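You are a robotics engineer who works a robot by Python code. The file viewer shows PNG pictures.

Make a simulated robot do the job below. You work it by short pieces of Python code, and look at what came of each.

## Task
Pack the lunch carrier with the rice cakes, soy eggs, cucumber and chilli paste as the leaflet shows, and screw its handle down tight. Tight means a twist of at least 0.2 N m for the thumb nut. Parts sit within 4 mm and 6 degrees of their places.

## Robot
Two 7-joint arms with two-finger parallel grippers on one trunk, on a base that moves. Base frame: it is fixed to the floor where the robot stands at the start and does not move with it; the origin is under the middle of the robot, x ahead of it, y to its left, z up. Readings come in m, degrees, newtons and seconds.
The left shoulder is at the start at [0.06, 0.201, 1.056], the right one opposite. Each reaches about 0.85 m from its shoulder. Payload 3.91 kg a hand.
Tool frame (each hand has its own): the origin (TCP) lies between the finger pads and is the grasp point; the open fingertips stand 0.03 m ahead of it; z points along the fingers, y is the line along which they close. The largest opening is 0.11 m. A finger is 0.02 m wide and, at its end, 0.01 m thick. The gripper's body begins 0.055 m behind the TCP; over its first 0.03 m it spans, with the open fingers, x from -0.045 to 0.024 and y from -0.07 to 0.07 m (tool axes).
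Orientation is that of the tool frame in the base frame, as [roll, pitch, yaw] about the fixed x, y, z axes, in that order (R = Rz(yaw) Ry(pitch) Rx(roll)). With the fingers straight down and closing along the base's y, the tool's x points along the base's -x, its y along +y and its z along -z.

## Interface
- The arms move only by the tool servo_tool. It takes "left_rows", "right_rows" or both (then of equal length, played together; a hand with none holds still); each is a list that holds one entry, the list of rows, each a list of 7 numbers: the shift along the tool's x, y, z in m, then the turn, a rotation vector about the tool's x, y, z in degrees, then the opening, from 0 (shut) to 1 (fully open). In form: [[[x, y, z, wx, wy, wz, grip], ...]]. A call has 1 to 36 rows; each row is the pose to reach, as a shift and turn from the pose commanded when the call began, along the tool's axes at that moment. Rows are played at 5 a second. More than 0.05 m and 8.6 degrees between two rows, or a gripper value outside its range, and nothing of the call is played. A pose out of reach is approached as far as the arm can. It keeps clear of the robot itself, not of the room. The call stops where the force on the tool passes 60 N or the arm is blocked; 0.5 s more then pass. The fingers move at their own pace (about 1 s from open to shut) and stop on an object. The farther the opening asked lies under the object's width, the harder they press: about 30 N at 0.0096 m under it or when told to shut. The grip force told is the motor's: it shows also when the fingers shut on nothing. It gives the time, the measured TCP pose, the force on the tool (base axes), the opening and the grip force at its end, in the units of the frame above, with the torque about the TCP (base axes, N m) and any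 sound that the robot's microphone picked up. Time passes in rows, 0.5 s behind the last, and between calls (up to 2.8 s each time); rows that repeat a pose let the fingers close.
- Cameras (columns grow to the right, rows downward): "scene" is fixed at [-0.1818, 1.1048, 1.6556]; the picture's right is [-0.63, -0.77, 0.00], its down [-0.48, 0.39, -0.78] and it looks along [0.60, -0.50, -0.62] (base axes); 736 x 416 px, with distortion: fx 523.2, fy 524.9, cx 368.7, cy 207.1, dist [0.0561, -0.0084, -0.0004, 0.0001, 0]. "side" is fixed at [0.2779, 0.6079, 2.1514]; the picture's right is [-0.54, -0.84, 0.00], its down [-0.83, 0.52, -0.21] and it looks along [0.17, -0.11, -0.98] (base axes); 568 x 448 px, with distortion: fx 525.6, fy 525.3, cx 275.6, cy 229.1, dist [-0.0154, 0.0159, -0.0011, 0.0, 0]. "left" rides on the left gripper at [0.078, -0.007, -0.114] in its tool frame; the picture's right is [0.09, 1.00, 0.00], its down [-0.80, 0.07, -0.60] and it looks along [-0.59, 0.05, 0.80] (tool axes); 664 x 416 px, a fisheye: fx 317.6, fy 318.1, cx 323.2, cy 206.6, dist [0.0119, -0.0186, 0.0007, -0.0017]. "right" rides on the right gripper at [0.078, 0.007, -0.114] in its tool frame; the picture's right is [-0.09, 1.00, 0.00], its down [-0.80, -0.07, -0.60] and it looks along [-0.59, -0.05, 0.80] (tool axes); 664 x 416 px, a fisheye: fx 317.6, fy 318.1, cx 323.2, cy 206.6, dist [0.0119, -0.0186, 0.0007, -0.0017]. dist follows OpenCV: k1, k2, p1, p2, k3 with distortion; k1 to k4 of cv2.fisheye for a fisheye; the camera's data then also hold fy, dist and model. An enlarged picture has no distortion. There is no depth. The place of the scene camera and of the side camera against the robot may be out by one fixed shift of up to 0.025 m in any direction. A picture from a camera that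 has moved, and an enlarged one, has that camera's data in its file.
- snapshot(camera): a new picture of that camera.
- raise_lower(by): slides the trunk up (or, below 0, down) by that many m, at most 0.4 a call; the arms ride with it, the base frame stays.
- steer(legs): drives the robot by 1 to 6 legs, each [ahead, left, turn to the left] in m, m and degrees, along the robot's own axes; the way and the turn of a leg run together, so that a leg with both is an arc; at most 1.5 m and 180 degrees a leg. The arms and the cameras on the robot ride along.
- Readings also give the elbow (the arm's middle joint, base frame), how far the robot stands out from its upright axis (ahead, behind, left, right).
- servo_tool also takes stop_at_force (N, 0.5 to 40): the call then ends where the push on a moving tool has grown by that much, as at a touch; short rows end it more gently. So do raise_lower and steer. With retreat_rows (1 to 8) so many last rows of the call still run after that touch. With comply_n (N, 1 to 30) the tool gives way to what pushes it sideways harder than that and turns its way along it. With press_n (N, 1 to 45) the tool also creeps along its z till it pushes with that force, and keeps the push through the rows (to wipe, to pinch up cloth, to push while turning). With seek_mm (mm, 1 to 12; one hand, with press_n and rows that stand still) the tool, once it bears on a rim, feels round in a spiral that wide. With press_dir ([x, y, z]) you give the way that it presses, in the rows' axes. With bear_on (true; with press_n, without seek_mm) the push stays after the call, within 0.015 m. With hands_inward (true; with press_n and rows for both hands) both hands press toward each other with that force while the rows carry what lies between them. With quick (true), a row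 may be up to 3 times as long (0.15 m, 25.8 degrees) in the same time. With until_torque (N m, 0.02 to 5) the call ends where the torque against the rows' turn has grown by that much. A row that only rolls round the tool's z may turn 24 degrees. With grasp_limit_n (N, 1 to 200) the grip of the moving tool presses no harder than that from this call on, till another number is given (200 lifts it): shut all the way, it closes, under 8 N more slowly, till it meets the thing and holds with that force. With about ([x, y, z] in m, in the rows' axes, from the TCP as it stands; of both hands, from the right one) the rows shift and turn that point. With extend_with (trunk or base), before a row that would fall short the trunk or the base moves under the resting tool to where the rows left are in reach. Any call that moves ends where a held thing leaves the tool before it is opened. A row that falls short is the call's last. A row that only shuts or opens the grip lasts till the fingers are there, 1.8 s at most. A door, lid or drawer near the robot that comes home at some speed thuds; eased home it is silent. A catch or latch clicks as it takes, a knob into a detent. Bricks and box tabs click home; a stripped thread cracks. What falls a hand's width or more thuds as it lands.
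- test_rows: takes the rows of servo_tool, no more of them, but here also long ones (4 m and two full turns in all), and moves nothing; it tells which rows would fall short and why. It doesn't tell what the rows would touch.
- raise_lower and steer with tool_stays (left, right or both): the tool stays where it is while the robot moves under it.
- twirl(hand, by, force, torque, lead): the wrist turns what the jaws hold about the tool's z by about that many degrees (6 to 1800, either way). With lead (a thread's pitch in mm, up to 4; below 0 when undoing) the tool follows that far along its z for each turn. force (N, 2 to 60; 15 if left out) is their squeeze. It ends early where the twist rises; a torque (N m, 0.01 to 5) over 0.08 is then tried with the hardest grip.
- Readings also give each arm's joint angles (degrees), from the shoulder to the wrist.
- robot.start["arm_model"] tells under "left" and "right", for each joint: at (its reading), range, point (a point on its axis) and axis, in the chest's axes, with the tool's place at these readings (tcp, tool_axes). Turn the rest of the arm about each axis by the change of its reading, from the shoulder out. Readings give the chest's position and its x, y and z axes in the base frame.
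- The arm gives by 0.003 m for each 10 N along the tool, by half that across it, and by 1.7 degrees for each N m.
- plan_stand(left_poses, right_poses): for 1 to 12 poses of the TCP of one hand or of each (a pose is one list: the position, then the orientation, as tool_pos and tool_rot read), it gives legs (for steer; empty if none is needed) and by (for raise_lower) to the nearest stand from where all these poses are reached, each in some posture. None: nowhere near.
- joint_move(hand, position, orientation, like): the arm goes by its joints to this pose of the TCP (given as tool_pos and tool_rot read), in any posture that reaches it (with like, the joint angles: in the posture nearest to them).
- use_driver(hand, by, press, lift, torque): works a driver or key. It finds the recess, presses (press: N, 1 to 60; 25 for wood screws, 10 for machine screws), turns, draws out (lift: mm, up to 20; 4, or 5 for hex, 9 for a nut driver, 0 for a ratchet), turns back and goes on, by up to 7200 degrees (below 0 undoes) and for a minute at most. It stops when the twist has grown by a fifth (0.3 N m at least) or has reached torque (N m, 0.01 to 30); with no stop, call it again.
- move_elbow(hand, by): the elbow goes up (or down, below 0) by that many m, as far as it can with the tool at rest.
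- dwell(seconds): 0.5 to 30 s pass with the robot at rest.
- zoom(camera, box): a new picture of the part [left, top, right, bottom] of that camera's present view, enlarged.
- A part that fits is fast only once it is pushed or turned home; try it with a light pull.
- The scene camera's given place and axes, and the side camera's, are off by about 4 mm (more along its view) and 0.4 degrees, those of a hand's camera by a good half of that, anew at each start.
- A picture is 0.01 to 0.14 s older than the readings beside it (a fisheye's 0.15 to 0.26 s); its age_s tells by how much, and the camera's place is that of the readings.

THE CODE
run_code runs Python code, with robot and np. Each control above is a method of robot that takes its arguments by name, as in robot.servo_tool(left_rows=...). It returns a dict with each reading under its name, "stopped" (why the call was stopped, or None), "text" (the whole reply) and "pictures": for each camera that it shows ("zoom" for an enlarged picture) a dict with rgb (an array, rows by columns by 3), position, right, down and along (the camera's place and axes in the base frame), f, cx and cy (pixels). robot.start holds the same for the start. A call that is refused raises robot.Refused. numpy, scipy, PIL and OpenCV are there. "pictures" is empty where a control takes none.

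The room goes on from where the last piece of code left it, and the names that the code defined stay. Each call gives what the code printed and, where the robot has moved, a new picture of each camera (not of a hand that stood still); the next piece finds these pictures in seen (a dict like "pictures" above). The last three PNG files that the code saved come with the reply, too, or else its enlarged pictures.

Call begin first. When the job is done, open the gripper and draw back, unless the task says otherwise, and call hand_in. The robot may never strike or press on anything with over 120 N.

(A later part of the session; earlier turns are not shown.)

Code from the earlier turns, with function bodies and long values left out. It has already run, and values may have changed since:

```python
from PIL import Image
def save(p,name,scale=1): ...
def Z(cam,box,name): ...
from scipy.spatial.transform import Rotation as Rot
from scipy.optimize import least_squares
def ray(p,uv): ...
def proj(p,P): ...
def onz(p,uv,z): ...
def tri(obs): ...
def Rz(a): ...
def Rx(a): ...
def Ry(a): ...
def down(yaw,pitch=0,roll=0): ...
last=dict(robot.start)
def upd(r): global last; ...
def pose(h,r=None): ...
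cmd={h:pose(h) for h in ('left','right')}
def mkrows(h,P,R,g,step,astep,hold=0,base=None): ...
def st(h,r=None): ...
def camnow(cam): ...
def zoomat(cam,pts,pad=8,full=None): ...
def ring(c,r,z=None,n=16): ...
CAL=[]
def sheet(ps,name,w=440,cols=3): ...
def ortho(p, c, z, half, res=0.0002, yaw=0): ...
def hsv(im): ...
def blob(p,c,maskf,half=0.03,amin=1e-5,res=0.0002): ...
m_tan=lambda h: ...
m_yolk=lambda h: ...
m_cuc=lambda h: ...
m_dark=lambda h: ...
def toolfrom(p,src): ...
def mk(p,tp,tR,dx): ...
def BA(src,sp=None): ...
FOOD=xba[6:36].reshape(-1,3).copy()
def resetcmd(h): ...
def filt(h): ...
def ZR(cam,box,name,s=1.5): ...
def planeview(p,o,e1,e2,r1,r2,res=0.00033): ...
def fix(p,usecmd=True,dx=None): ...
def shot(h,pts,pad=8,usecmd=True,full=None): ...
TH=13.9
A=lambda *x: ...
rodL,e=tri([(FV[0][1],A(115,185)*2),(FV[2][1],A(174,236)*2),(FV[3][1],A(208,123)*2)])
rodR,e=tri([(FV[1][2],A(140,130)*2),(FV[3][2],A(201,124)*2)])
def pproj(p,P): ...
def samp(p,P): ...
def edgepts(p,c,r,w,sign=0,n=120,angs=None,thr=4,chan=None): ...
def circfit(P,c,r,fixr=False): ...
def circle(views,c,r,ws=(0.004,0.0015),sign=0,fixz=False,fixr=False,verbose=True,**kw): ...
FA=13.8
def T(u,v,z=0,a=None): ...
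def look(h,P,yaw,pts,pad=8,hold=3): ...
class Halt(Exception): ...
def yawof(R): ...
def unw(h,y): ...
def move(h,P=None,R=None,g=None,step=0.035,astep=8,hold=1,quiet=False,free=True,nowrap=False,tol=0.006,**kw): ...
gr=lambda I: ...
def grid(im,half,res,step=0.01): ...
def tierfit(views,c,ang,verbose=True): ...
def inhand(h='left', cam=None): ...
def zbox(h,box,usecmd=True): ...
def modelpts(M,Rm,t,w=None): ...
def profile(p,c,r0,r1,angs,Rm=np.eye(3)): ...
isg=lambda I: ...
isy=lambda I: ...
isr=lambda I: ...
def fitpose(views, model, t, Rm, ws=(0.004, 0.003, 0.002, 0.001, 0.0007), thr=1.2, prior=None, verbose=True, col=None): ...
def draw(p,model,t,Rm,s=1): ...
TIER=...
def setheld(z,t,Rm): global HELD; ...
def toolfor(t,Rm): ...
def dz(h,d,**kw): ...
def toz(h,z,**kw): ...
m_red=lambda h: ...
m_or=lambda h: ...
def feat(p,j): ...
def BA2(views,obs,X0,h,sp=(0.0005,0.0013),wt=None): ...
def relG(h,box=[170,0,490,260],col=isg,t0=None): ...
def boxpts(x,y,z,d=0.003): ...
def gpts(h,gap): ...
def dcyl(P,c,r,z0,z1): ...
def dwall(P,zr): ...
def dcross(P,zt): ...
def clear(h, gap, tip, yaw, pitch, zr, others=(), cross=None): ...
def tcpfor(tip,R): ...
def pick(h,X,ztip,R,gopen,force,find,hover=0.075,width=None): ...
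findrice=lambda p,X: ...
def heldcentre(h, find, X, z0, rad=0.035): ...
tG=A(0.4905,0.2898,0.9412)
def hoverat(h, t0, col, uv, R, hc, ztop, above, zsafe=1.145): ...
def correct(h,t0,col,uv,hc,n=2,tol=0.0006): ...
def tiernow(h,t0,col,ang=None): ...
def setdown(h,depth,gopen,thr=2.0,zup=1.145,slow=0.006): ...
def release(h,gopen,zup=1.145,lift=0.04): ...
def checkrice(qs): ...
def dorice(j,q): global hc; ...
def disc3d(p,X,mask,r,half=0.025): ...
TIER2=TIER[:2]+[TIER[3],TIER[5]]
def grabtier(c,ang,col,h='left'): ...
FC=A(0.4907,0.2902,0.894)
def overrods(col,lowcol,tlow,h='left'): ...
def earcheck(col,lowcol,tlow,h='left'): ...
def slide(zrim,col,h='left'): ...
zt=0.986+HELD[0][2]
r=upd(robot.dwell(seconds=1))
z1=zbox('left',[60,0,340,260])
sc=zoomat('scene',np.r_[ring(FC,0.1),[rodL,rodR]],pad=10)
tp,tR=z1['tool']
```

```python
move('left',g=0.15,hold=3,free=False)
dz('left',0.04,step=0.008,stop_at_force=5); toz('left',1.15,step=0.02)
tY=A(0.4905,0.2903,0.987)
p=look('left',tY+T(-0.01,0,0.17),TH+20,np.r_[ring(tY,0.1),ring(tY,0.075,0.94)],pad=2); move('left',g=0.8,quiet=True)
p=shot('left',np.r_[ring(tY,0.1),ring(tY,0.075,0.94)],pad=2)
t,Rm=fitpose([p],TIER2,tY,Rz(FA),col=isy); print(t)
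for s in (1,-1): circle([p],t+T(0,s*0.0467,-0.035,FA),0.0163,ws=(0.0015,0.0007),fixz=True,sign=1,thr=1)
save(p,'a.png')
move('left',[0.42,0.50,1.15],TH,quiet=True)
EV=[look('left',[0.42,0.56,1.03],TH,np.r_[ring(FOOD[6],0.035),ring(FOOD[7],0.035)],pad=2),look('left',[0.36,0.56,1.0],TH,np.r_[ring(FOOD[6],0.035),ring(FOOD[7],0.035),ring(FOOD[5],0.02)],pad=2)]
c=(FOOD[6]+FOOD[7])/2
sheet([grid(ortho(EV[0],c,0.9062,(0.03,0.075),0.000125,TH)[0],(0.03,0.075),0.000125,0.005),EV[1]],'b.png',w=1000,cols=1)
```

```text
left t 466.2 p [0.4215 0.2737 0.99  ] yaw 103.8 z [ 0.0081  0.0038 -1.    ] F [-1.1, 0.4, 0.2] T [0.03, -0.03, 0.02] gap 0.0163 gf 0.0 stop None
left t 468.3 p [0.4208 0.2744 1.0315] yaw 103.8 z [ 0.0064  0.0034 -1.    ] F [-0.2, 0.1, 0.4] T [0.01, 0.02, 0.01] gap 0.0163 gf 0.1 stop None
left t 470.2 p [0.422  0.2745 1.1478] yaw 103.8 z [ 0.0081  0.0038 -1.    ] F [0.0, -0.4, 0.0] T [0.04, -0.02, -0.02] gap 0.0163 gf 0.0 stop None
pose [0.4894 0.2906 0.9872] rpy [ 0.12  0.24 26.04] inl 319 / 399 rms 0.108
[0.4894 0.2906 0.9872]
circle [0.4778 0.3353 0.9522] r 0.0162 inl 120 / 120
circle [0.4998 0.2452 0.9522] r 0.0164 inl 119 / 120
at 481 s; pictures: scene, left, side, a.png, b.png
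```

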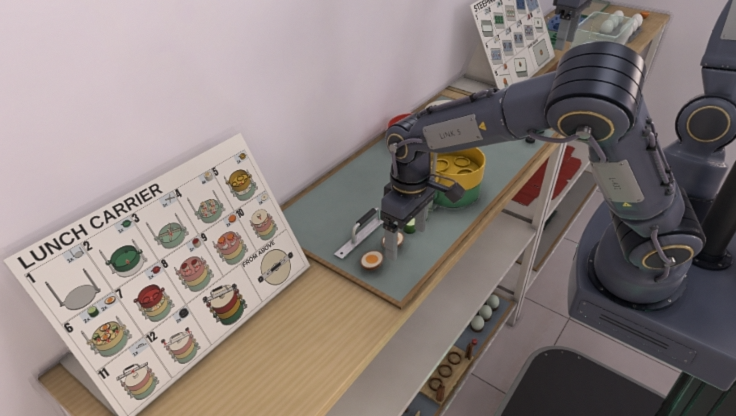

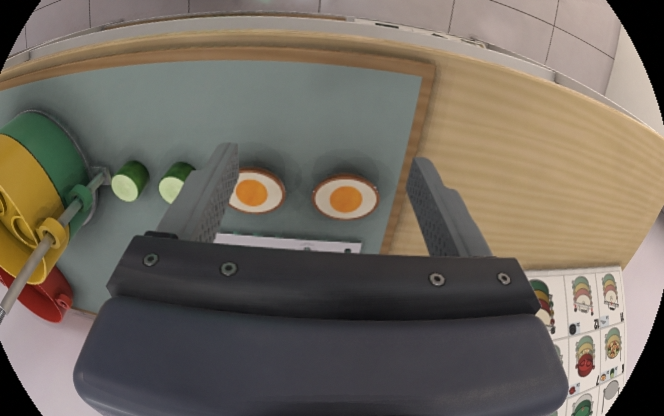

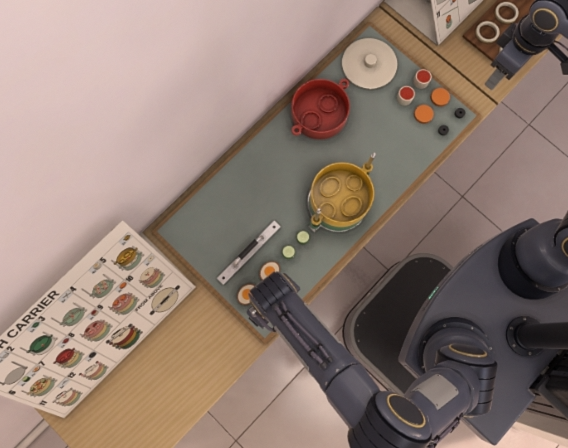

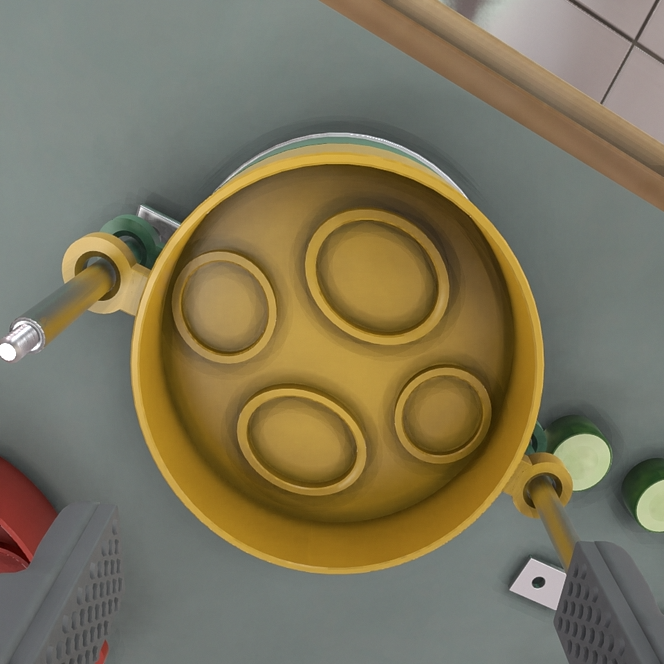

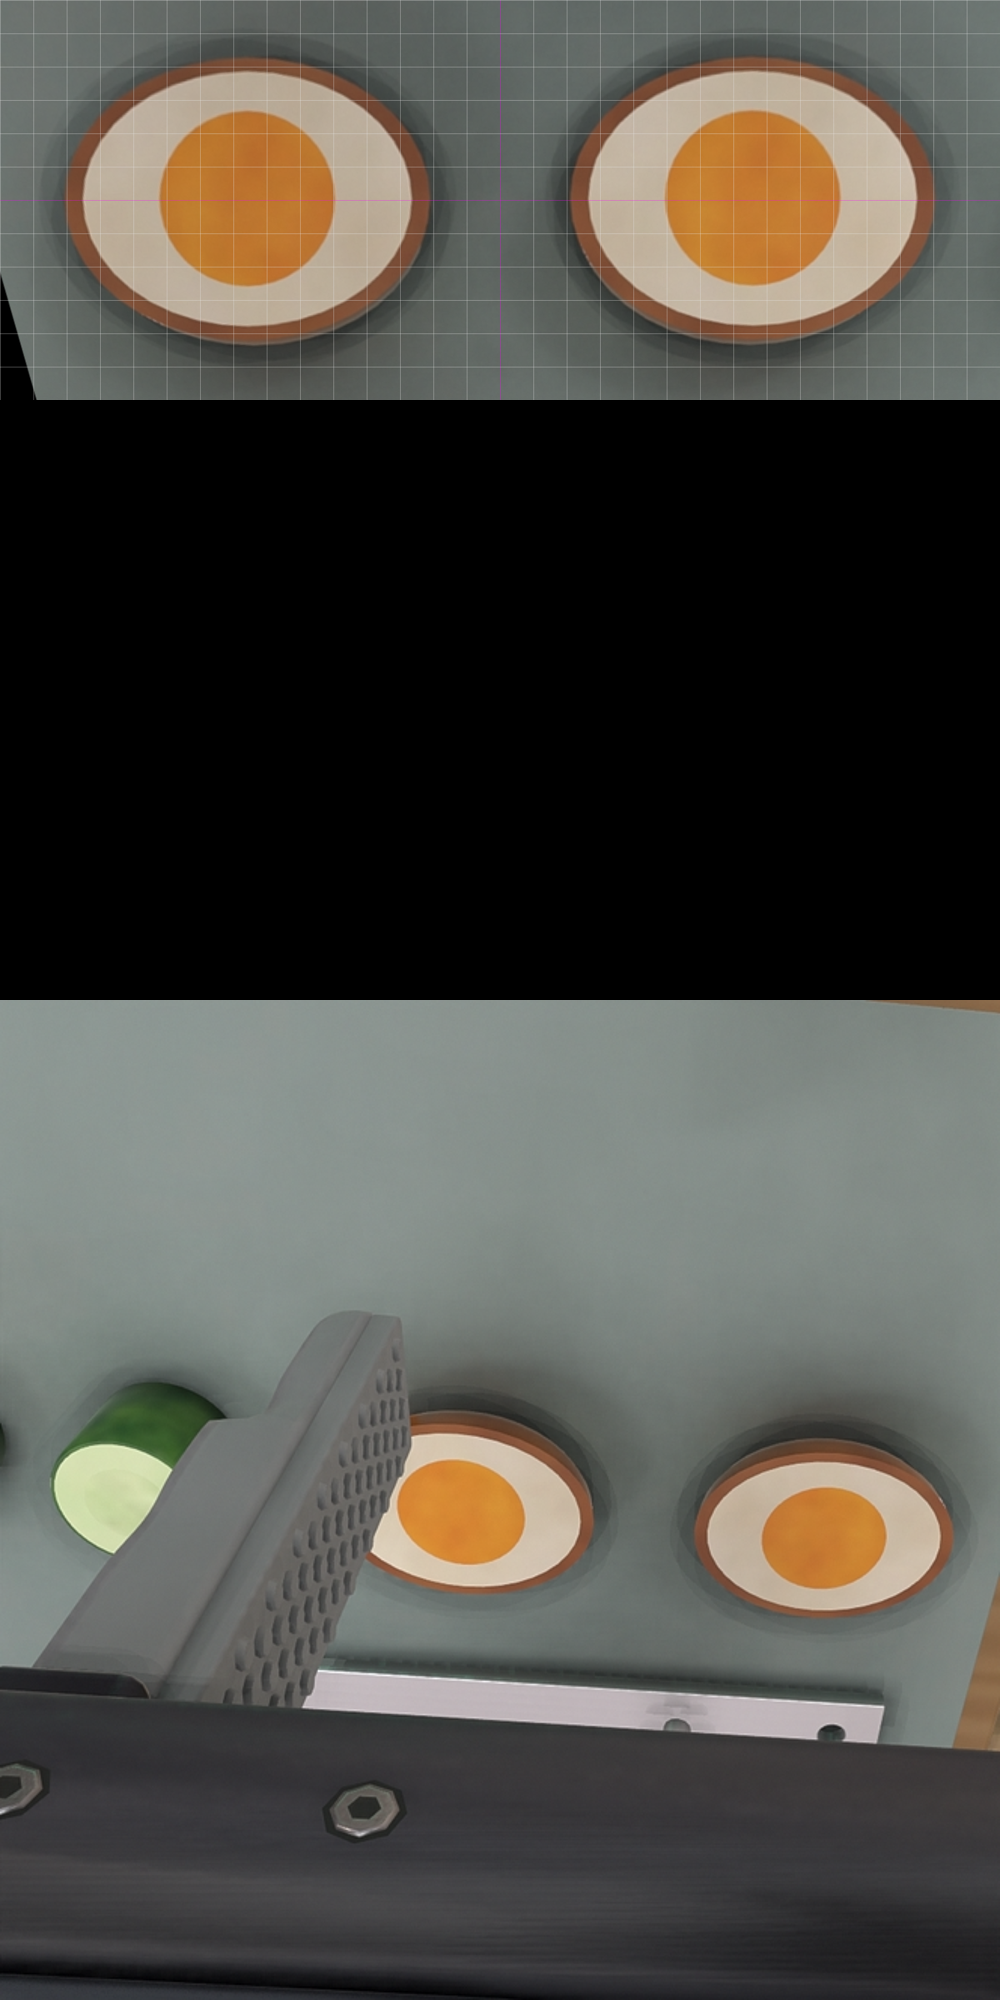

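```python
c1=Rz(-FA)@(FOOD[4]-FC); c2=Rz(-FA)@(FOOD[5]-FC); print(c1,c2)
eggs=[((s*0.034,v),0.021,0.963) for s in (1,-1) for v in (-0.006,0.006)]
f1=lambda o:{k:round(v*1000,1) for k,v in o.items()}
print('egg',f1(clear('left',0.062,(-0.034,0,0.954),0,0,0.987)),f1(clear('left',0.062,(0.034,0,0.954),0,0,0.987)))
for pitch in (-20,-15,-12,12,15,20):
    bp=max(((min(o['rod'],o['wall']*2,o['other']*3),y,f1(o)) for y in range(-180,180,5) for o in [clear('left',0.04,(c1[0],c1[1],0.899),y,pitch,0.987,[((c2[0],c2[1]),0.015,0.912),((0,0.087),0.0115,0.984)])]),key=lambda x:x[0])
    bq=max(((min(o['rod'],o['wall']*4,o['other']*4),y,f1(o)) for y in range(-180,180,5) for o in [clear('left',0.036,(0,0.0467,0.957),y,pitch,0.987,eggs)]),key=lambda x:x[0])
    print(pitch,'pick',bp[1:],'place',bq[1:])
for pitch in (0,6): print(pitch,f1(clear('left',0.036,(0,-0.0467,0.956),90,pitch,0.987,eggs)))
```

```text
[0.0015 0.126  0.0168] [0.0013 0.1762 0.017 ]
egg {'rod': 26.1, 'wall': 3.9} {'rod': 26.1, 'wall': 3.9}
-20 pick (-90, {'rod': 21.6, 'wall': 42.2, 'other': 23.0}) place (100, {'rod': 9.9, 'wall': 2.2, 'other': 3.0})
-15 pick (-90, {'rod': 13.1, 'wall': 33.6, 'other': 22.8}) place (100, {'rod': 9.9, 'wall': 2.0, 'other': 3.7})
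-12 pick (-90, {'rod': 8.1, 'wall': 28.4, 'other': 22.7}) place (100, {'rod': 8.7, 'wall': 1.9, 'other': 4.2})
12 pick (130, {'rod': 13.4, 'wall': 20.0, 'other': 7.1}) place (-90, {'rod': 29.2, 'wall': 5.3, 'other': 8.0})
15 pick (130, {'rod': 12.9, 'wall': 24.5, 'other': 7.3}) place (-90, {'rod': 30.8, 'wall': 5.4, 'other': 7.6})
20 pick (130, {'rod': 12.9, 'wall': 28.1, 'other': 7.3}) place (-90, {'rod': 31.1, 'wall': 5.7, 'other': 6.5})
0 {'rod': 11.0, 'wall': 2.0, 'other': 9.7}
6 {'rod': 20.0, 'wall': 4.8, 'other': 8.9}
at 481 s; pictures: none, as the robot has not moved
```

```python
m_yolk=lambda h:(h[...,0]>8)&(h[...,0]<22)&(h[...,1]>150)&(h[...,2]>h[...,2][(h[...,0]>8)&(h[...,0]<22)&(h[...,1]>150)].max()*0.62)
findegg=lambda p,X:blob(p,X,m_yolk,0.022,amin=3e-4)[1]
print([blob(EV[0],FOOD[j],m_yolk,0.022,amin=3e-4,res=0.0001)[1:3] for j in (6,7)])
def settle(h,P,R,tol=0.0015):
    # wait till the arm has come to the commanded pose
    for i in range(3):
        if np.linalg.norm(pose(h)[0]-P)<tol*1.5: return
        upd(robot.dwell(seconds=0.8)); print('  settle',(pose(h)[0]-P)*1000)
def pick(h,X,ztip,R,gopen,force,find,hover=0.075,zsafe=None):
    P=tcpfor([X[0],X[1],ztip],R)
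    move(h,[P[0],P[1],max(cmd[h][0][2],P[2]+hover)],R,g=gopen/0.11,step=0.03,hold=2,quiet=True)
    r=move(h,P+[0,0,hover],R,step=0.005 if zsafe else 0.015,hold=3,quiet=True,**({'stop_at_force':4} if zsafe else {})); 
    if r['stopped']: raise Halt('touched')
    upd(robot.dwell(seconds=0.6))
    p=shot(h,ring(X,0.04),pad=5); X2=find(p,X); d=X2-X; print('found',X2,'shift mm',(d*1000).round(1))
    if np.linalg.norm(d[:2])>0.004: save(p,'a.png'); raise Halt('part moved')
    X2=X+0.7*d; P=tcpfor([X2[0],X2[1],ztip],R)
    r=move(h,P+[0,0,0.008],R,step=0.004,hold=3,stop_at_force=4,quiet=True)
    if r['stopped']: raise Halt('touched')
    e=pose(h)[0]-(P+[0,0,0.008]); print('  arm error mm',(e*1000).round(1))
    r=move(h,P-(e if np.linalg.norm(e)>0.002 else 0),R,step=0.002,hold=2,stop_at_force=4,quiet=True,free=False)
    if r['stopped']: raise Halt('touched')
    move(h,g=0.0,hold=8,free=False,grasp_limit_n=force,quiet=True)
    if last[h+'_grasp_force']<0.5*force: move(h,g=0.0,hold=8,free=False,quiet=True)
    st(h); z0=pose(h)[0][2]
    r=dz(h,0.03,step=0.004,hold=2,stop_at_force=5); upd(robot.dwell(seconds=0.6))
    return X2,z0
def held3d(h,X,z0,mask,r,half=0.025):
    Xh=A(X[0],X[1],X[2]+pose(h)[0][2]-z0); p=shot(h,ring(Xh,0.033),pad=3); tp,tR=p['tool']
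    c=disc3d(p,Xh,mask,r,half); print('  held: height vs expected mm %.1f'%((c[2]-Xh[2])*1000),'in tool',tR.T@(c-tp)); return tR.T@(c-tp),p,c
X,z0=pick('left',FOOD[6],0.8975,down(TH),0.064,6,findegg)
hc,p,c=held3d('left',X,z0,m_yolk,0.01305)
sheet([p,grid(ortho(p,c,c[2],0.033,0.0001,yawof(p['tool'][1]))[0],0.033,0.0001,0.005)],'a.png',w=660,cols=2)
```

```text
[(array([0.4345, 0.5249, 0.9061]), 0.01295954649079795), (array([0.4162, 0.5984, 0.9064]), 0.012959300870395355)]
found [0.4338 0.5244 0.9061] shift mm [-0.4 -0.6  0. ]
  arm error mm [-0.1 -0.5  0.9]
left t 493.1 p [0.4348 0.524  0.9273] yaw 13.8 z [-0.0034 -0.0008 -1.    ] F [0.5, -0.5, -0.1] T [-0.04, 0.03, -0.01] gap 0.053 gf 5.4 stop None
left t 495.3 p [0.4367 0.5245 0.9583] yaw 13.8 z [-0.0017 -0.0004 -1.    ] F [0.6, -0.1, -0.1] T [-0.01, 0.01, -0.02] gap 0.053 gf 5.1 stop None
  held: height vs expected mm 0.5 in tool [ 0.0007 -0.0001  0.0203]
at 496 s; pictures: scene, left, side, a.png
```

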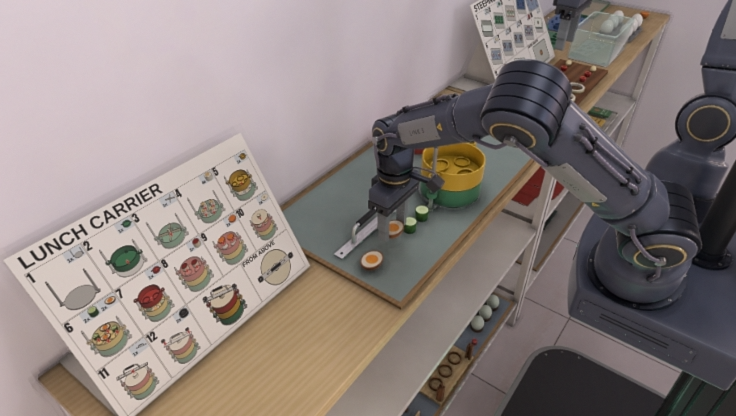

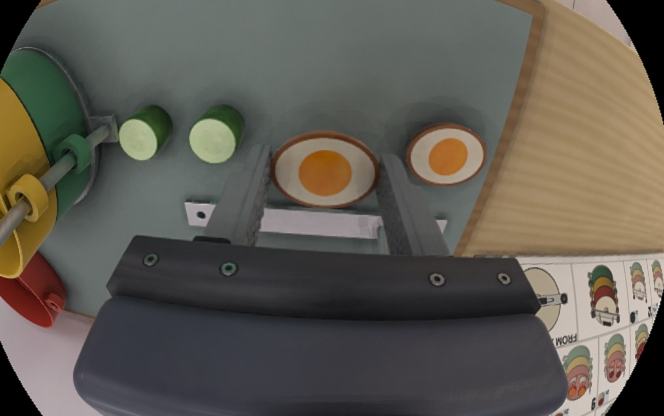

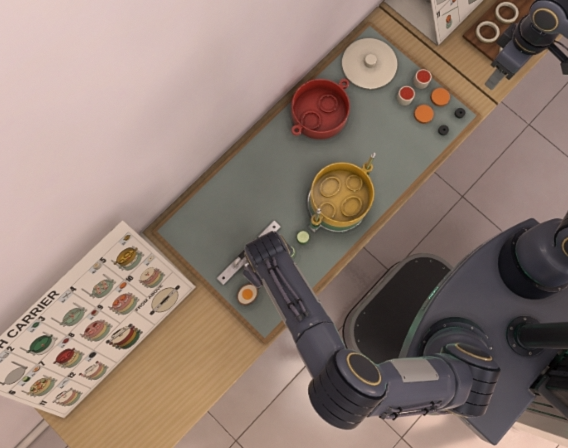

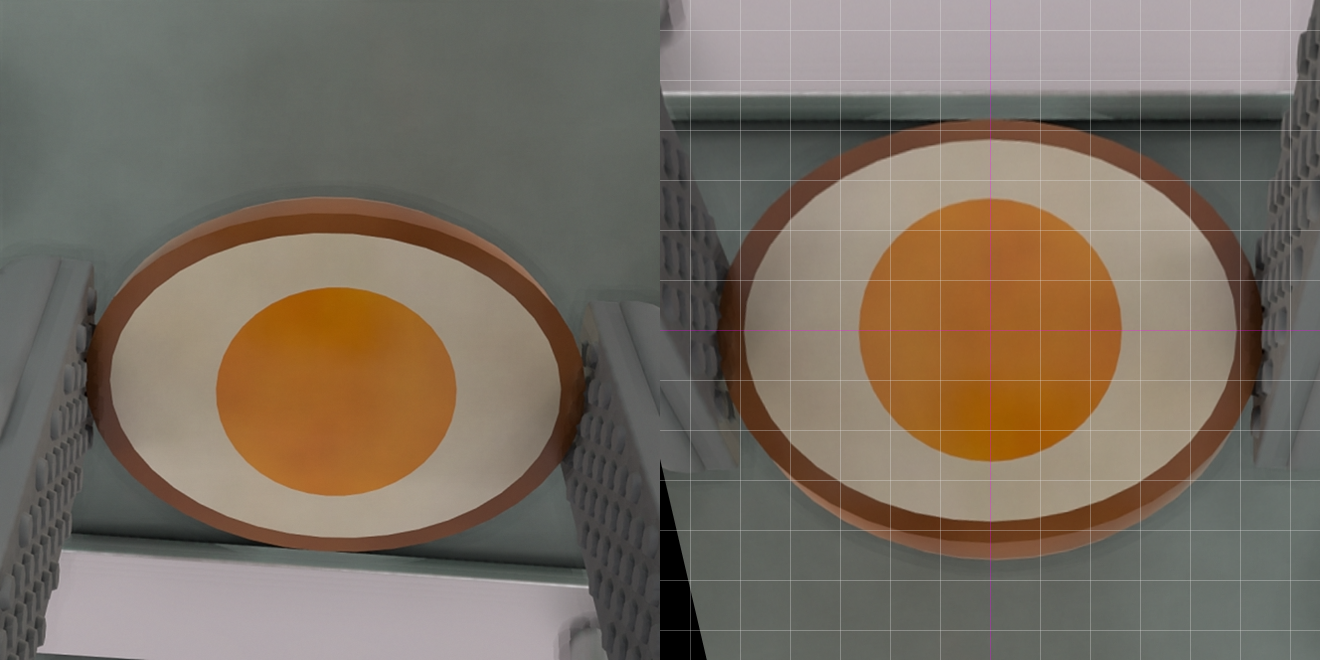

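```python
hc=A(0.0003,-0.0001,0.021)
tY=A(0.4899,0.2904,0.987)
def finish(h,t0,col,uv,hc,above,low=0.010,thr=2.0):
    # second correction just over the place, then down to a touch
    r=dz(h,-(above-low),step=0.003,hold=2,stop_at_force=2.5,quiet=True)
    if r['stopped']: raise Halt('touched early')
    correct(h,t0,col,uv,hc,n=1,tol=0.0006)
    return setdown(h,low,0,thr=thr,slow=0.005)
p=hoverat('left',tY,isy,(0.034,0),down(FA),hc,0.9627,0.035)
held3d('left',pose('left')[0]+pose('left')[1]@hc,pose('left')[0][2],m_yolk,0.01296) if False else None
finish('left',tY,isy,(0.034,0),hc,0.035)
save(zbox('left',[200,20,460,260]),'a.png')
```

```text
pose [0.4896 0.29   0.9861] rpy [-0.   0.  13.8] inl 206 / 338 rms 0.100
  error mm [-1.05 -0.56  0.  ]
pose [0.4898 0.2902 0.9864] rpy [-0.  -0.  13.8] inl 208 / 334 rms 0.107
  error mm [-0.14  0.54  0.  ]
pose [0.49   0.2903 0.9874] rpy [-0.   0.  13.8] inl 234 / 333 rms 0.100
  error mm [ 0.46 -0.14  0.  ]
left t 516.5 p [0.5224 0.2976 0.9834] yaw 13.8 z [-0.0038  0.0009 -1.    ] F [-0.5, 0.4, -0.2] T [-0.01, -0.01, -0.01] gap 0.053 gf 4.5 stop stopped in row 11 (left hand): the force on the tool changed by as much as was asked; the commanded pose now lies on the row's line, as far along as the tool got
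  down to 0.9834 (expected 0.9836) stopped
at 516 s; pictures: scene, left, side, a.png
```

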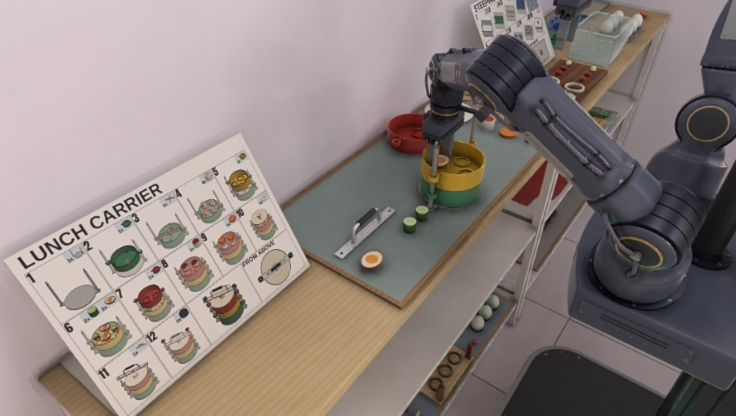

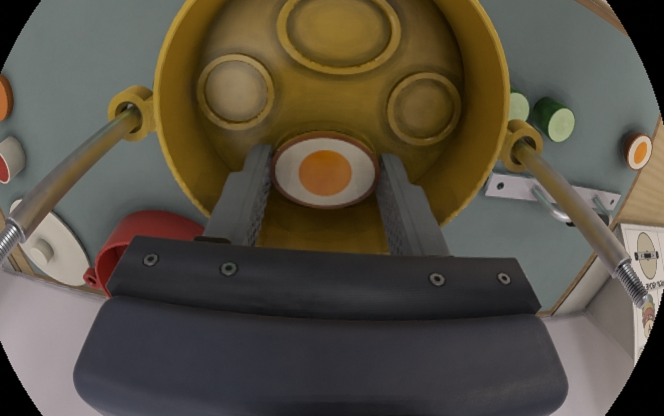

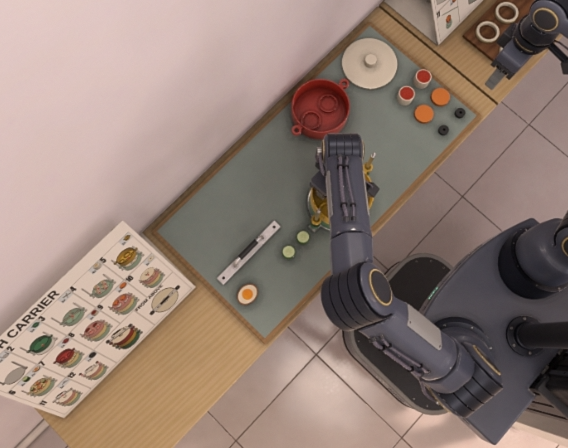

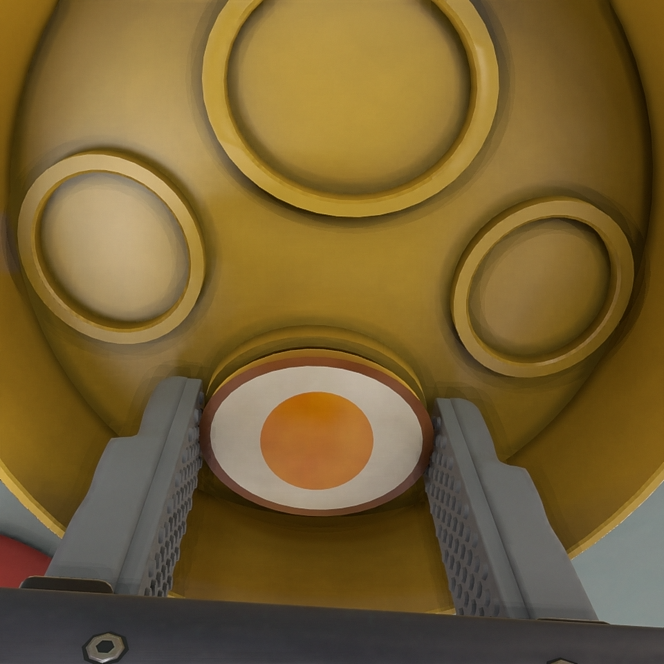

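```python
release('left',0.060)
def checkY(items):
    upd(robot.dwell(seconds=0.6)); p,t,a=tiernow('left',tY,isy)
    for uv,mask,r,dzz in items:
        X=t+T(uv[0],uv[1],dzz,FA)
        try:
            b=blob(p,X,mask,0.022,amin=3e-4,res=0.0001); print(uv,(Rz(-FA)@(b[1]-t)*1000).round(1),'r %.2f'%(b[2]*1000),'axes',(2000*np.sqrt(np.linalg.eigvalsh(b[3]))).round(2))
        except Exception as e: print(uv,e)
    Image.fromarray(grid(ortho(p,t,t[2]-0.022,0.08,0.0002,FA)[0],0.08,0.0002,0.01)).save('b.png'); return p
m_yolk2=lambda h:(h[...,0]>8)&(h[...,0]<17)&(h[...,1]>150)&(h[...,2]>150)
checkY([((0.034,0),m_yolk2,0.013,-0.0243)])
X,z0=pick('left',FOOD[7],0.8975,down(TH),0.064,6,findegg)
hc,p,c=held3d('left',X,z0,m_yolk,0.01296)
assert 0.051<last['left_finger_gap']<0.056
Image.fromarray(grid(ortho(p,c,c[2],0.033,0.0001,yawof(p['tool'][1]))[0],0.033,0.0001,0.005)).save('c.png')
p=hoverat('left',tY,isy,(-0.034,0),down(FA),hc,0.9627,0.035)
finish('left',tY,isy,(-0.034,0),hc,0.035)
save(zbox('left',[200,20,460,260]),'a.png')
```

```text
left t 518.0 p [0.5222 0.2972 0.9837] yaw 13.8 z [-0.0038  0.0009 -1.    ] F [-0.8, 0.4, -0.4] T [0.0, 0.02, -0.01] gap 0.0601 gf 0.0 stop None
pose [0.4896 0.2894 0.9876] rpy [-0.  -0.  13.8] inl 290 / 382 rms 0.099
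(0.034, 0) [ 34.   -0.7 -24.3] r 12.37 axes [12.16 13.02]
found [0.4161 0.5968 0.9064] shift mm [ 0.1 -1.2 -0. ]
  arm error mm [-1.3  0.5 -2.2]
left t 538.9 p [0.4176 0.5975 0.9303] yaw 14.0 z [-0.003  -0.0025 -1.    ] F [0.1, 0.2, -0.2] T [0.0, -0.02, -0.01] gap 0.0533 gf 7.0 stop None
left t 541.2 p [0.419  0.5978 0.96  ] yaw 14.0 z [-0.003  -0.0025 -1.    ] F [0.7, 0.0, 0.5] T [0.01, -0.03, 0.0] gap 0.0533 gf 7.0 stop None
  held: height vs expected mm 0.7 in tool [ 0.0019 -0.0002  0.0231]
pose [0.4895 0.2904 0.9872] rpy [-0.   0.  13.8] inl 88 / 151 rms 0.115
  error mm [-0.57  0.11  0.  ]
pose [0.4893 0.2904 0.987 ] rpy [ 0.    0.01 13.8 ] inl 78 / 146 rms 0.132
  error mm [-1.46 -1.27  0.  ]
pose [0.4898 0.2897 0.9871] rpy [ 0.    0.01 13.8 ] inl 86 / 145 rms 0.130
  error mm [ 0.28 -0.06  0.  ]
left t 562.4 p [0.457  0.282  0.9878] yaw 14.0 z [-0.003  -0.0025 -1.    ] F [0.4, 0.6, -0.1] T [-0.03, 0.01, -0.03] gap 0.0533 gf 7.0 stop stopped in row 9 (left hand): the force on the tool changed by as much as was asked; the commanded pose now lies on the row's line, as far along as the tool got
  down to 0.9878 (expected 0.9858) stopped
at 562 s; pictures: scene, left, side, b.png, c.png, a.png
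```

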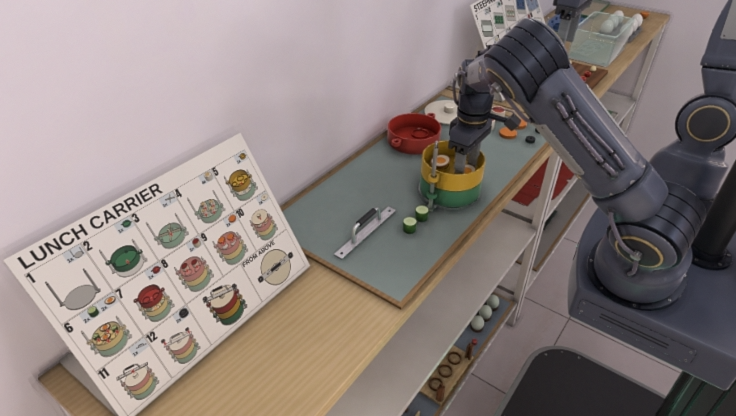

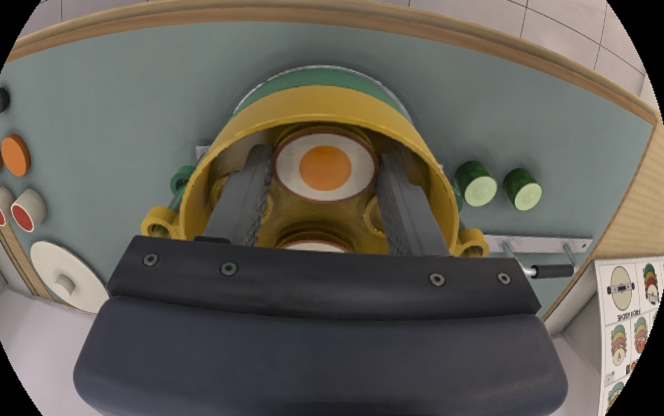

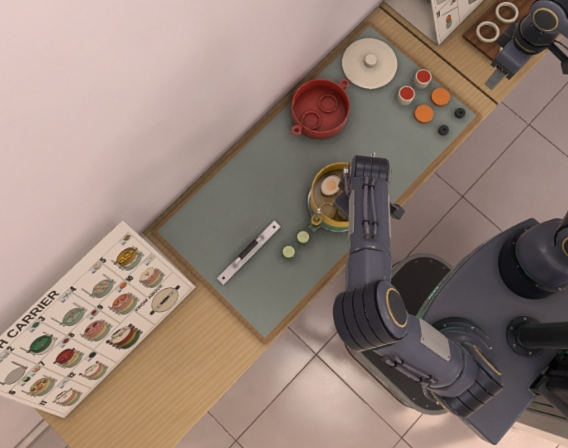

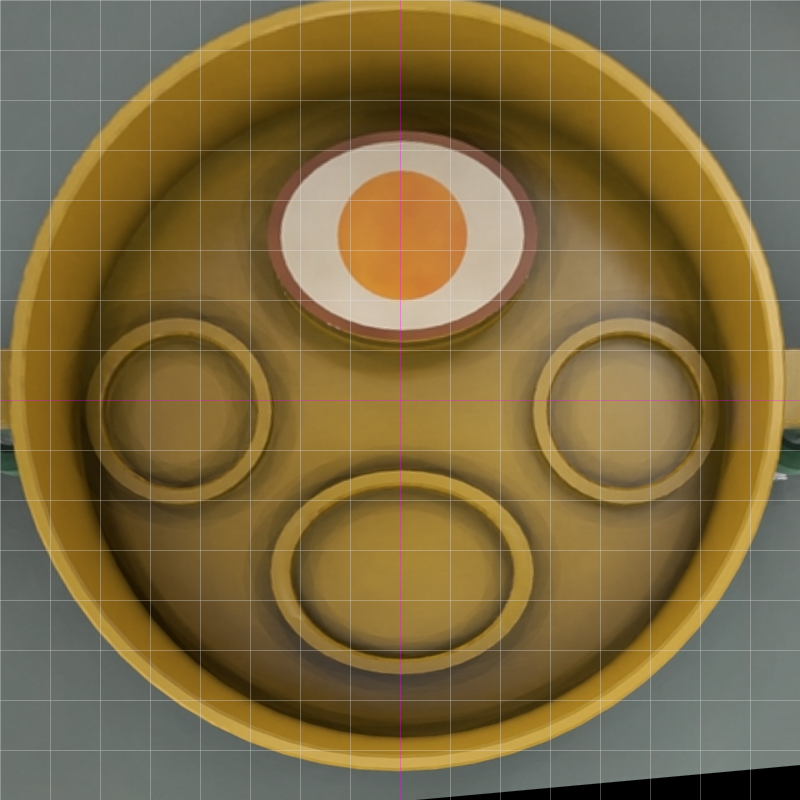

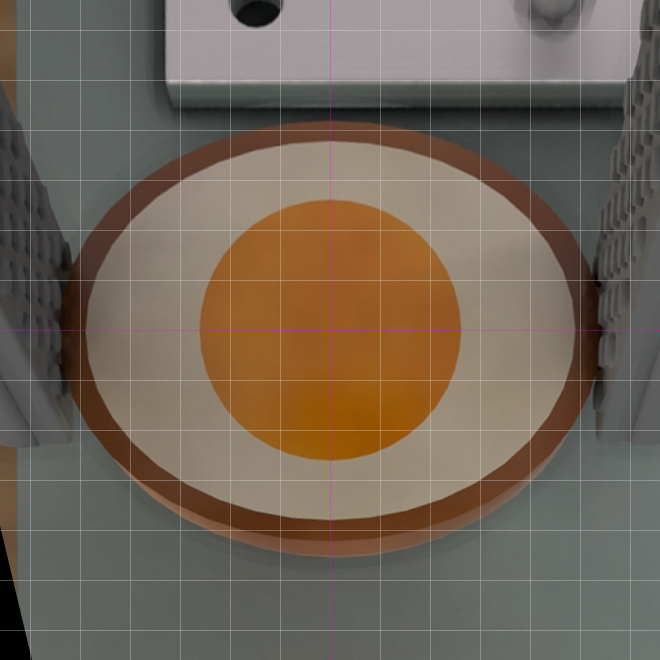

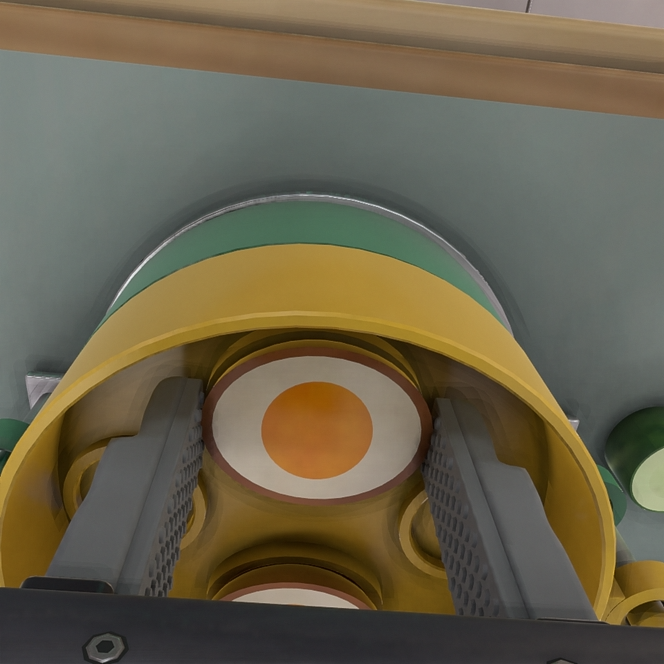

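```python
release('left',0.060)
def ellfit(views,c,yaw,a,b,r_extra=None):
    # pose of a flat ellipse (semi-axes a along u, b along v) from edges
    t=np.array(c,float); Rm=Rz(yaw); n=120; an=np.linspace(0,2*np.pi,n,endpoint=False)
    for w in (0.0015,0.001,0.0005):
        E=[]
        for p in views:
            for (aa,bb) in [(a,b)]+([(r_extra,r_extra)] if r_extra else []):
                s=np.linspace(-w,w,41); L=np.stack([(aa+s[None])*np.cos(an)[:,None],(bb+s[None])*np.sin(an)[:,None],np.zeros((n,41))],-1); P=L@Rm.T+t
                gg=np.nan_to_num(np.gradient(samp(p,P)[...,2],axis=1))*(1 if aa==bb else -1); k=gg[:,1:-1].argmax(1)+1; ok=gg[np.arange(n),k]>0.3; E.append((p,aa,bb,P[np.arange(n),k][ok]))
        def f(x):
            Rn=Rot.from_rotvec(x[3:]).as_matrix()@Rm; tn=t+x[:3]; out=[]
            for p,aa,bb,P in E:
                o=Rn.T@(p['position']-tn); Qq=(P-tn)@Rn; Qq=o+(Qq-o)*((0-o[2])/(Qq[:,2]-o[2]))[:,None]; out.append((np.hypot(Qq[:,0]/aa,Qq[:,1]/bb)-1)*aa*1000)
            return np.concatenate(out)
        s=least_squares(f,np.zeros(6),loss='cauchy',f_scale=0.3,x_scale=[1e-3]*3+[1e-2]*3); t=t+s.x[:3]; Rm=Rot.from_rotvec(s.x[3:]).as_matrix()@Rm
    return t,Rot.from_matrix(Rm).as_euler('xyz',degrees=True).round(1),np.sqrt(np.mean(s.fun**2)).round(3)
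print('table egg',ellfit([EV[1]],FOOD[7],TH,0.019,0.0245,0.013))
def checkeggs(poses):
    for P,yaw in poses:
        p=look('left',P,yaw,ring(tY,0.075),pad=2); t,_=fitpose([p],TIER[:2],tY,Rz(FA),col=isy,prior=(A(0.01,0.01,0.001),A(0.02,0.02,0.02)),verbose=False)
        for s in (1,-1):
            e,rpy,rms=ellfit([p],t+T(s*0.034,0,-0.0243,FA),FA,0.019,0.0245,0.013); print(s,(Rz(-FA)@(e-t)*1000).round(1),rpy,rms)
    return p
p=checkeggs([(tY+T(-0.03,0,0.15),TH),(tY+T(0,-0.03,0.15),TH+70)]); save(p,'a.png')
```

```text
left t 564.1 p [0.4567 0.2817 0.9881] yaw 14.0 z [-0.003  -0.0025 -1.    ] F [-0.9, 0.1, -0.1] T [0.0, 0.02, 0.04] gap 0.0602 gf 0.1 stop None
table egg (array([0.4158, 0.5978, 0.9075]), array([ 0. ,  0.4, 13.7]), 0.087)
1 [ 33.8  -0.3 -24.1] [ 0.  -0.1 14.2] 0.073
-1 [-35.5  -0.1 -24. ] [-0.1 -0.2 14.1] 0.063
1 [ 33.3   0.2 -24. ] [-0.   0.  14.3] 0.076
-1 [-36.    0.1 -23.4] [-0.3  0.  14.4] 0.069
at 573 s; pictures: scene, left, side, a.png
```

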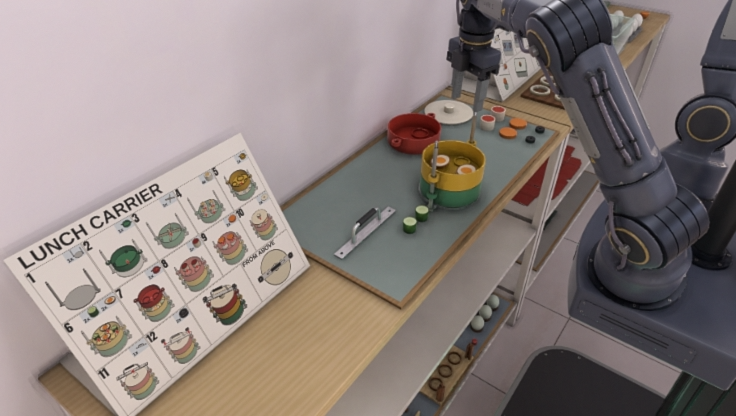

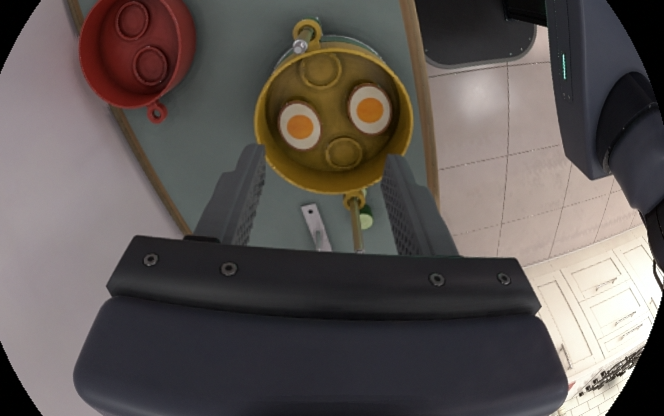

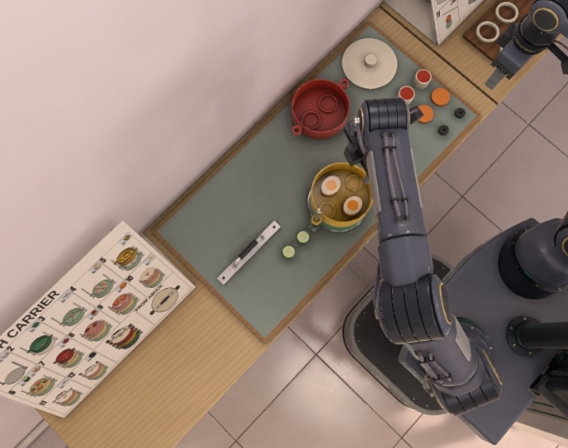

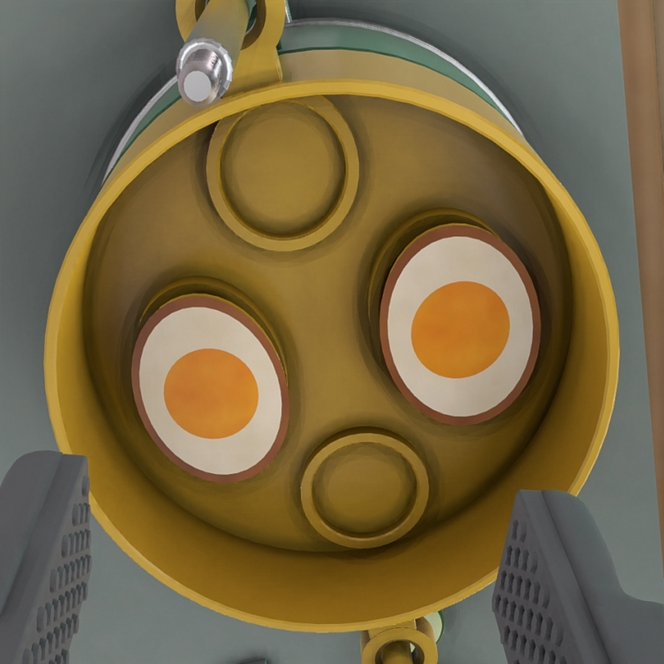

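```python
def m_cuc(h):
    m=(h[...,0]>25)&(h[...,0]<58)&(h[...,1]>30)&(h[...,1]<120)
    return m&(h[...,2]>0.6*np.percentile(h[...,2][m],90))
print([blob(fix(CAL[i]),FOOD[j],m_cuc,0.022,amin=3e-4,res=0.0001)[1:3] for i in (0,3) for j in (4,5)])
findcuc=lambda p,X:blob(p,X,m_cuc,0.022,amin=3e-4)[1]
move('left',[0.44,0.46,1.15],TH,quiet=True)
X,z0=pick('left',FOOD[5],0.900,down(TH-90,6),0.044,8,findcuc,zsafe=True)
hc,p,c=held3d('left',X,z0,m_cuc,0.0139)
sheet([p,grid(ortho(p,c,c[2],0.025,0.0001,yawof(p['tool'][1]))[0],0.025,0.0001,0.005)],'a.png',w=600,cols=2)
```

```text
[(array([0.4618, 0.413 , 0.9108]), 0.01415295181853368), (array([0.4496, 0.4618, 0.911 ]), 0.014102369793363474), (array([0.4617, 0.4126, 0.9108]), 0.01415913541199239), (array([0.4496, 0.4614, 0.911 ]), 0.014091757253648595)]
found [0.4486 0.4604 0.911 ] shift mm [-1.3 -1.2  0. ]
  arm error mm [ 2.6  0.6 -0. ]
left t 595.0 p [0.4475 0.4557 0.9305] yaw -76.3 z [-0.026   0.0995 -0.9947] F [0.2, 0.2, 0.3] T [0.0, -0.01, -0.02] gap 0.0288 gf 9.1 stop None
left t 597.2 p [0.4472 0.459  0.9587] yaw -76.3 z [-0.026   0.0995 -0.9947] F [0.0, -0.4, -0.4] T [0.0, -0.04, 0.01] gap 0.0288 gf 7.9 stop None
  held: height vs expected mm -3.2 in tool [-0.0018  0.001   0.023 ]
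at 598 s; pictures: scene, left, side, a.png
```

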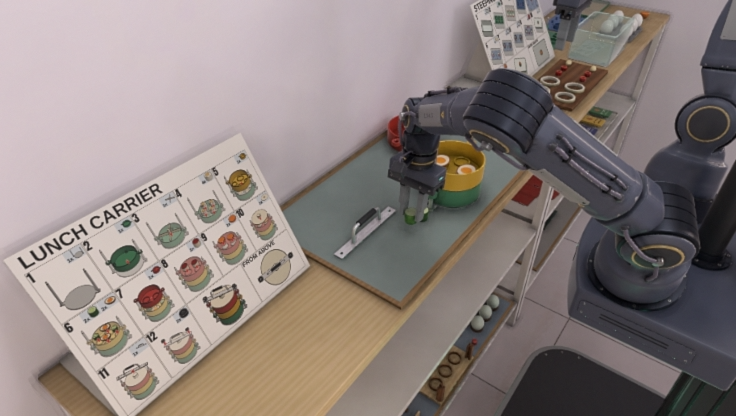

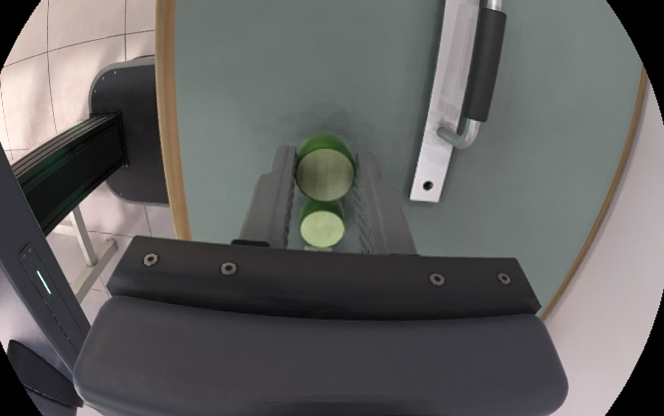

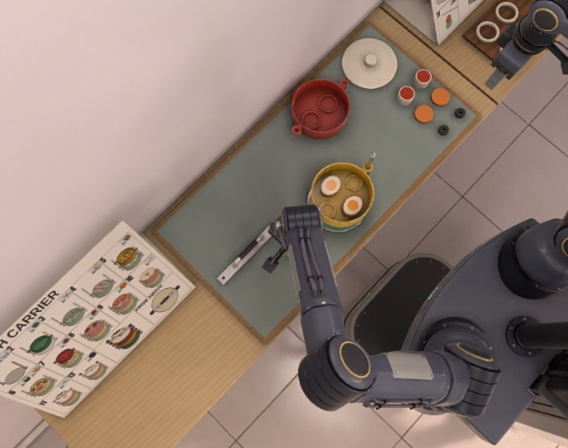

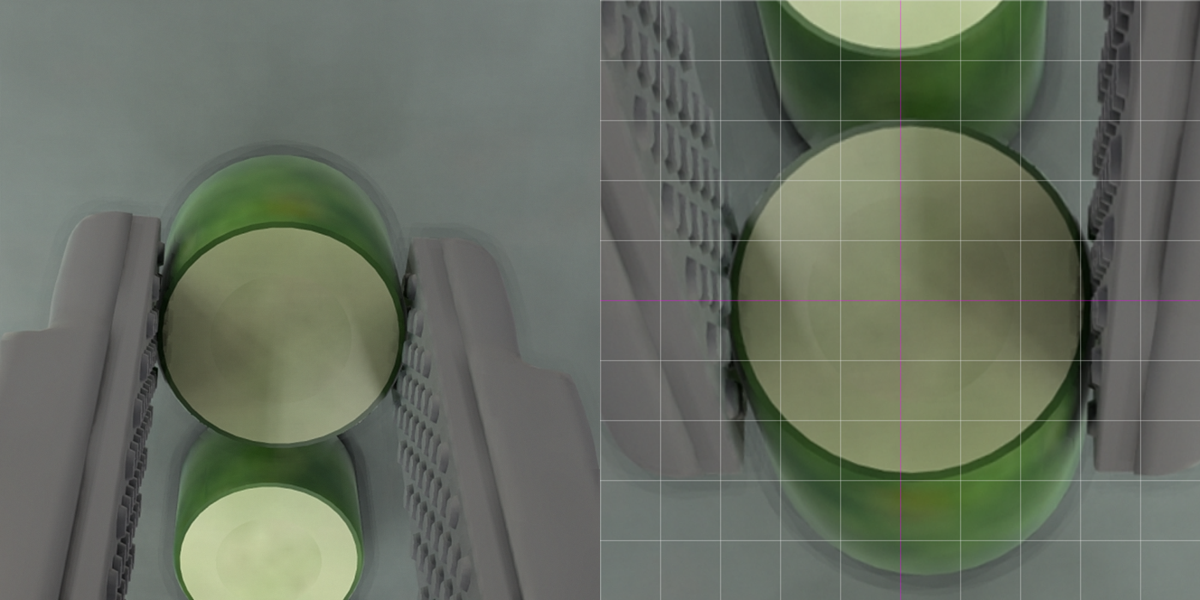

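```python
def edge3d(p,X,r,sign=-1,ws=(0.002,0.001,0.0005),chan=None,thr=2,angs=None):
    X=np.array(X,float); rr=r
    c,rr=circle([p],X,r,ws=ws,sign=sign,fixz=True,verbose=False,chan=chan,thr=thr,angs=angs); o=p['position']
    return o+(c-o)*(r/rr)
print([circle([fix(CAL[i])],FOOD[j],0.014,ws=(0.001,0.0005),sign=-1,fixz=True,verbose=False)[1] for i in (0,3) for j in (4,5)])
c=edge3d(p,c+[0,0,0.002],0.0141); tp,tR=p['tool']; hc=tR.T@(c-tp); print(c,hc,'expected z',X[2]+pose('left')[0][2]-z0)
p=hoverat('left',tY,isy,(0,0.0467),down(FA-90,6),hc,0.9677,0.035); print(last['left_joint angles'],last['left_elbow'])
r=dz('left',-0.023,step=0.003,hold=2,stop_at_force=2.5,quiet=True)
p=correct('left',tY,isy,(0,0.0467),hc,n=2,tol=0.0005)
pz=zbox('left',[230,60,420,250]); tp,tR=pz['tool']; print(tR.T@(edge3d(pz,tp+tR@hc,0.0141)-tp))
sheet([p,pz],'a.png',w=664,cols=2)
```

```text
[0.013916177191139328, 0.013897349776991941, 0.013922540465038241, 0.013881407004163378]
[0.4464 0.46   0.939 ] [-0.0002 -0.0001  0.02  ] expected z 0.9390863347965478
pose [0.4895 0.2913 0.9877] rpy [-0.   0.  13.8] inl 114 / 167 rms 0.110
  error mm [-0.65  1.41  0.  ]
pose [0.4903 0.2914 0.9874] rpy [-0.  -0.  13.8] inl 121 / 167 rms 0.129
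  error mm [ 0.07 -0.15  0.  ]
[4.7, 45.0, 38.3, 89.0, -50.8, 76.3, -39.5] [0.2419, 0.4861, 1.3267]
pose [0.4895 0.2914 0.9875] rpy [ 0.    0.01 13.8 ] inl 86 / 140 rms 0.117
  error mm [0.53 0.18 0.  ]
pose [0.4893 0.2915 0.9873] rpy [ 0.   0.  13.8] inl 84 / 142 rms 0.135
  error mm [-0.54  0.43  0.  ]
pose [0.4898 0.2912 0.9873] rpy [ 0.   0.  13.8] inl 78 / 131 rms 0.124
  error mm [-0.06 -0.71  0.  ]
[-0.0006 -0.0001  0.0208]
at 615 s; pictures: scene, left, side, a.png
```

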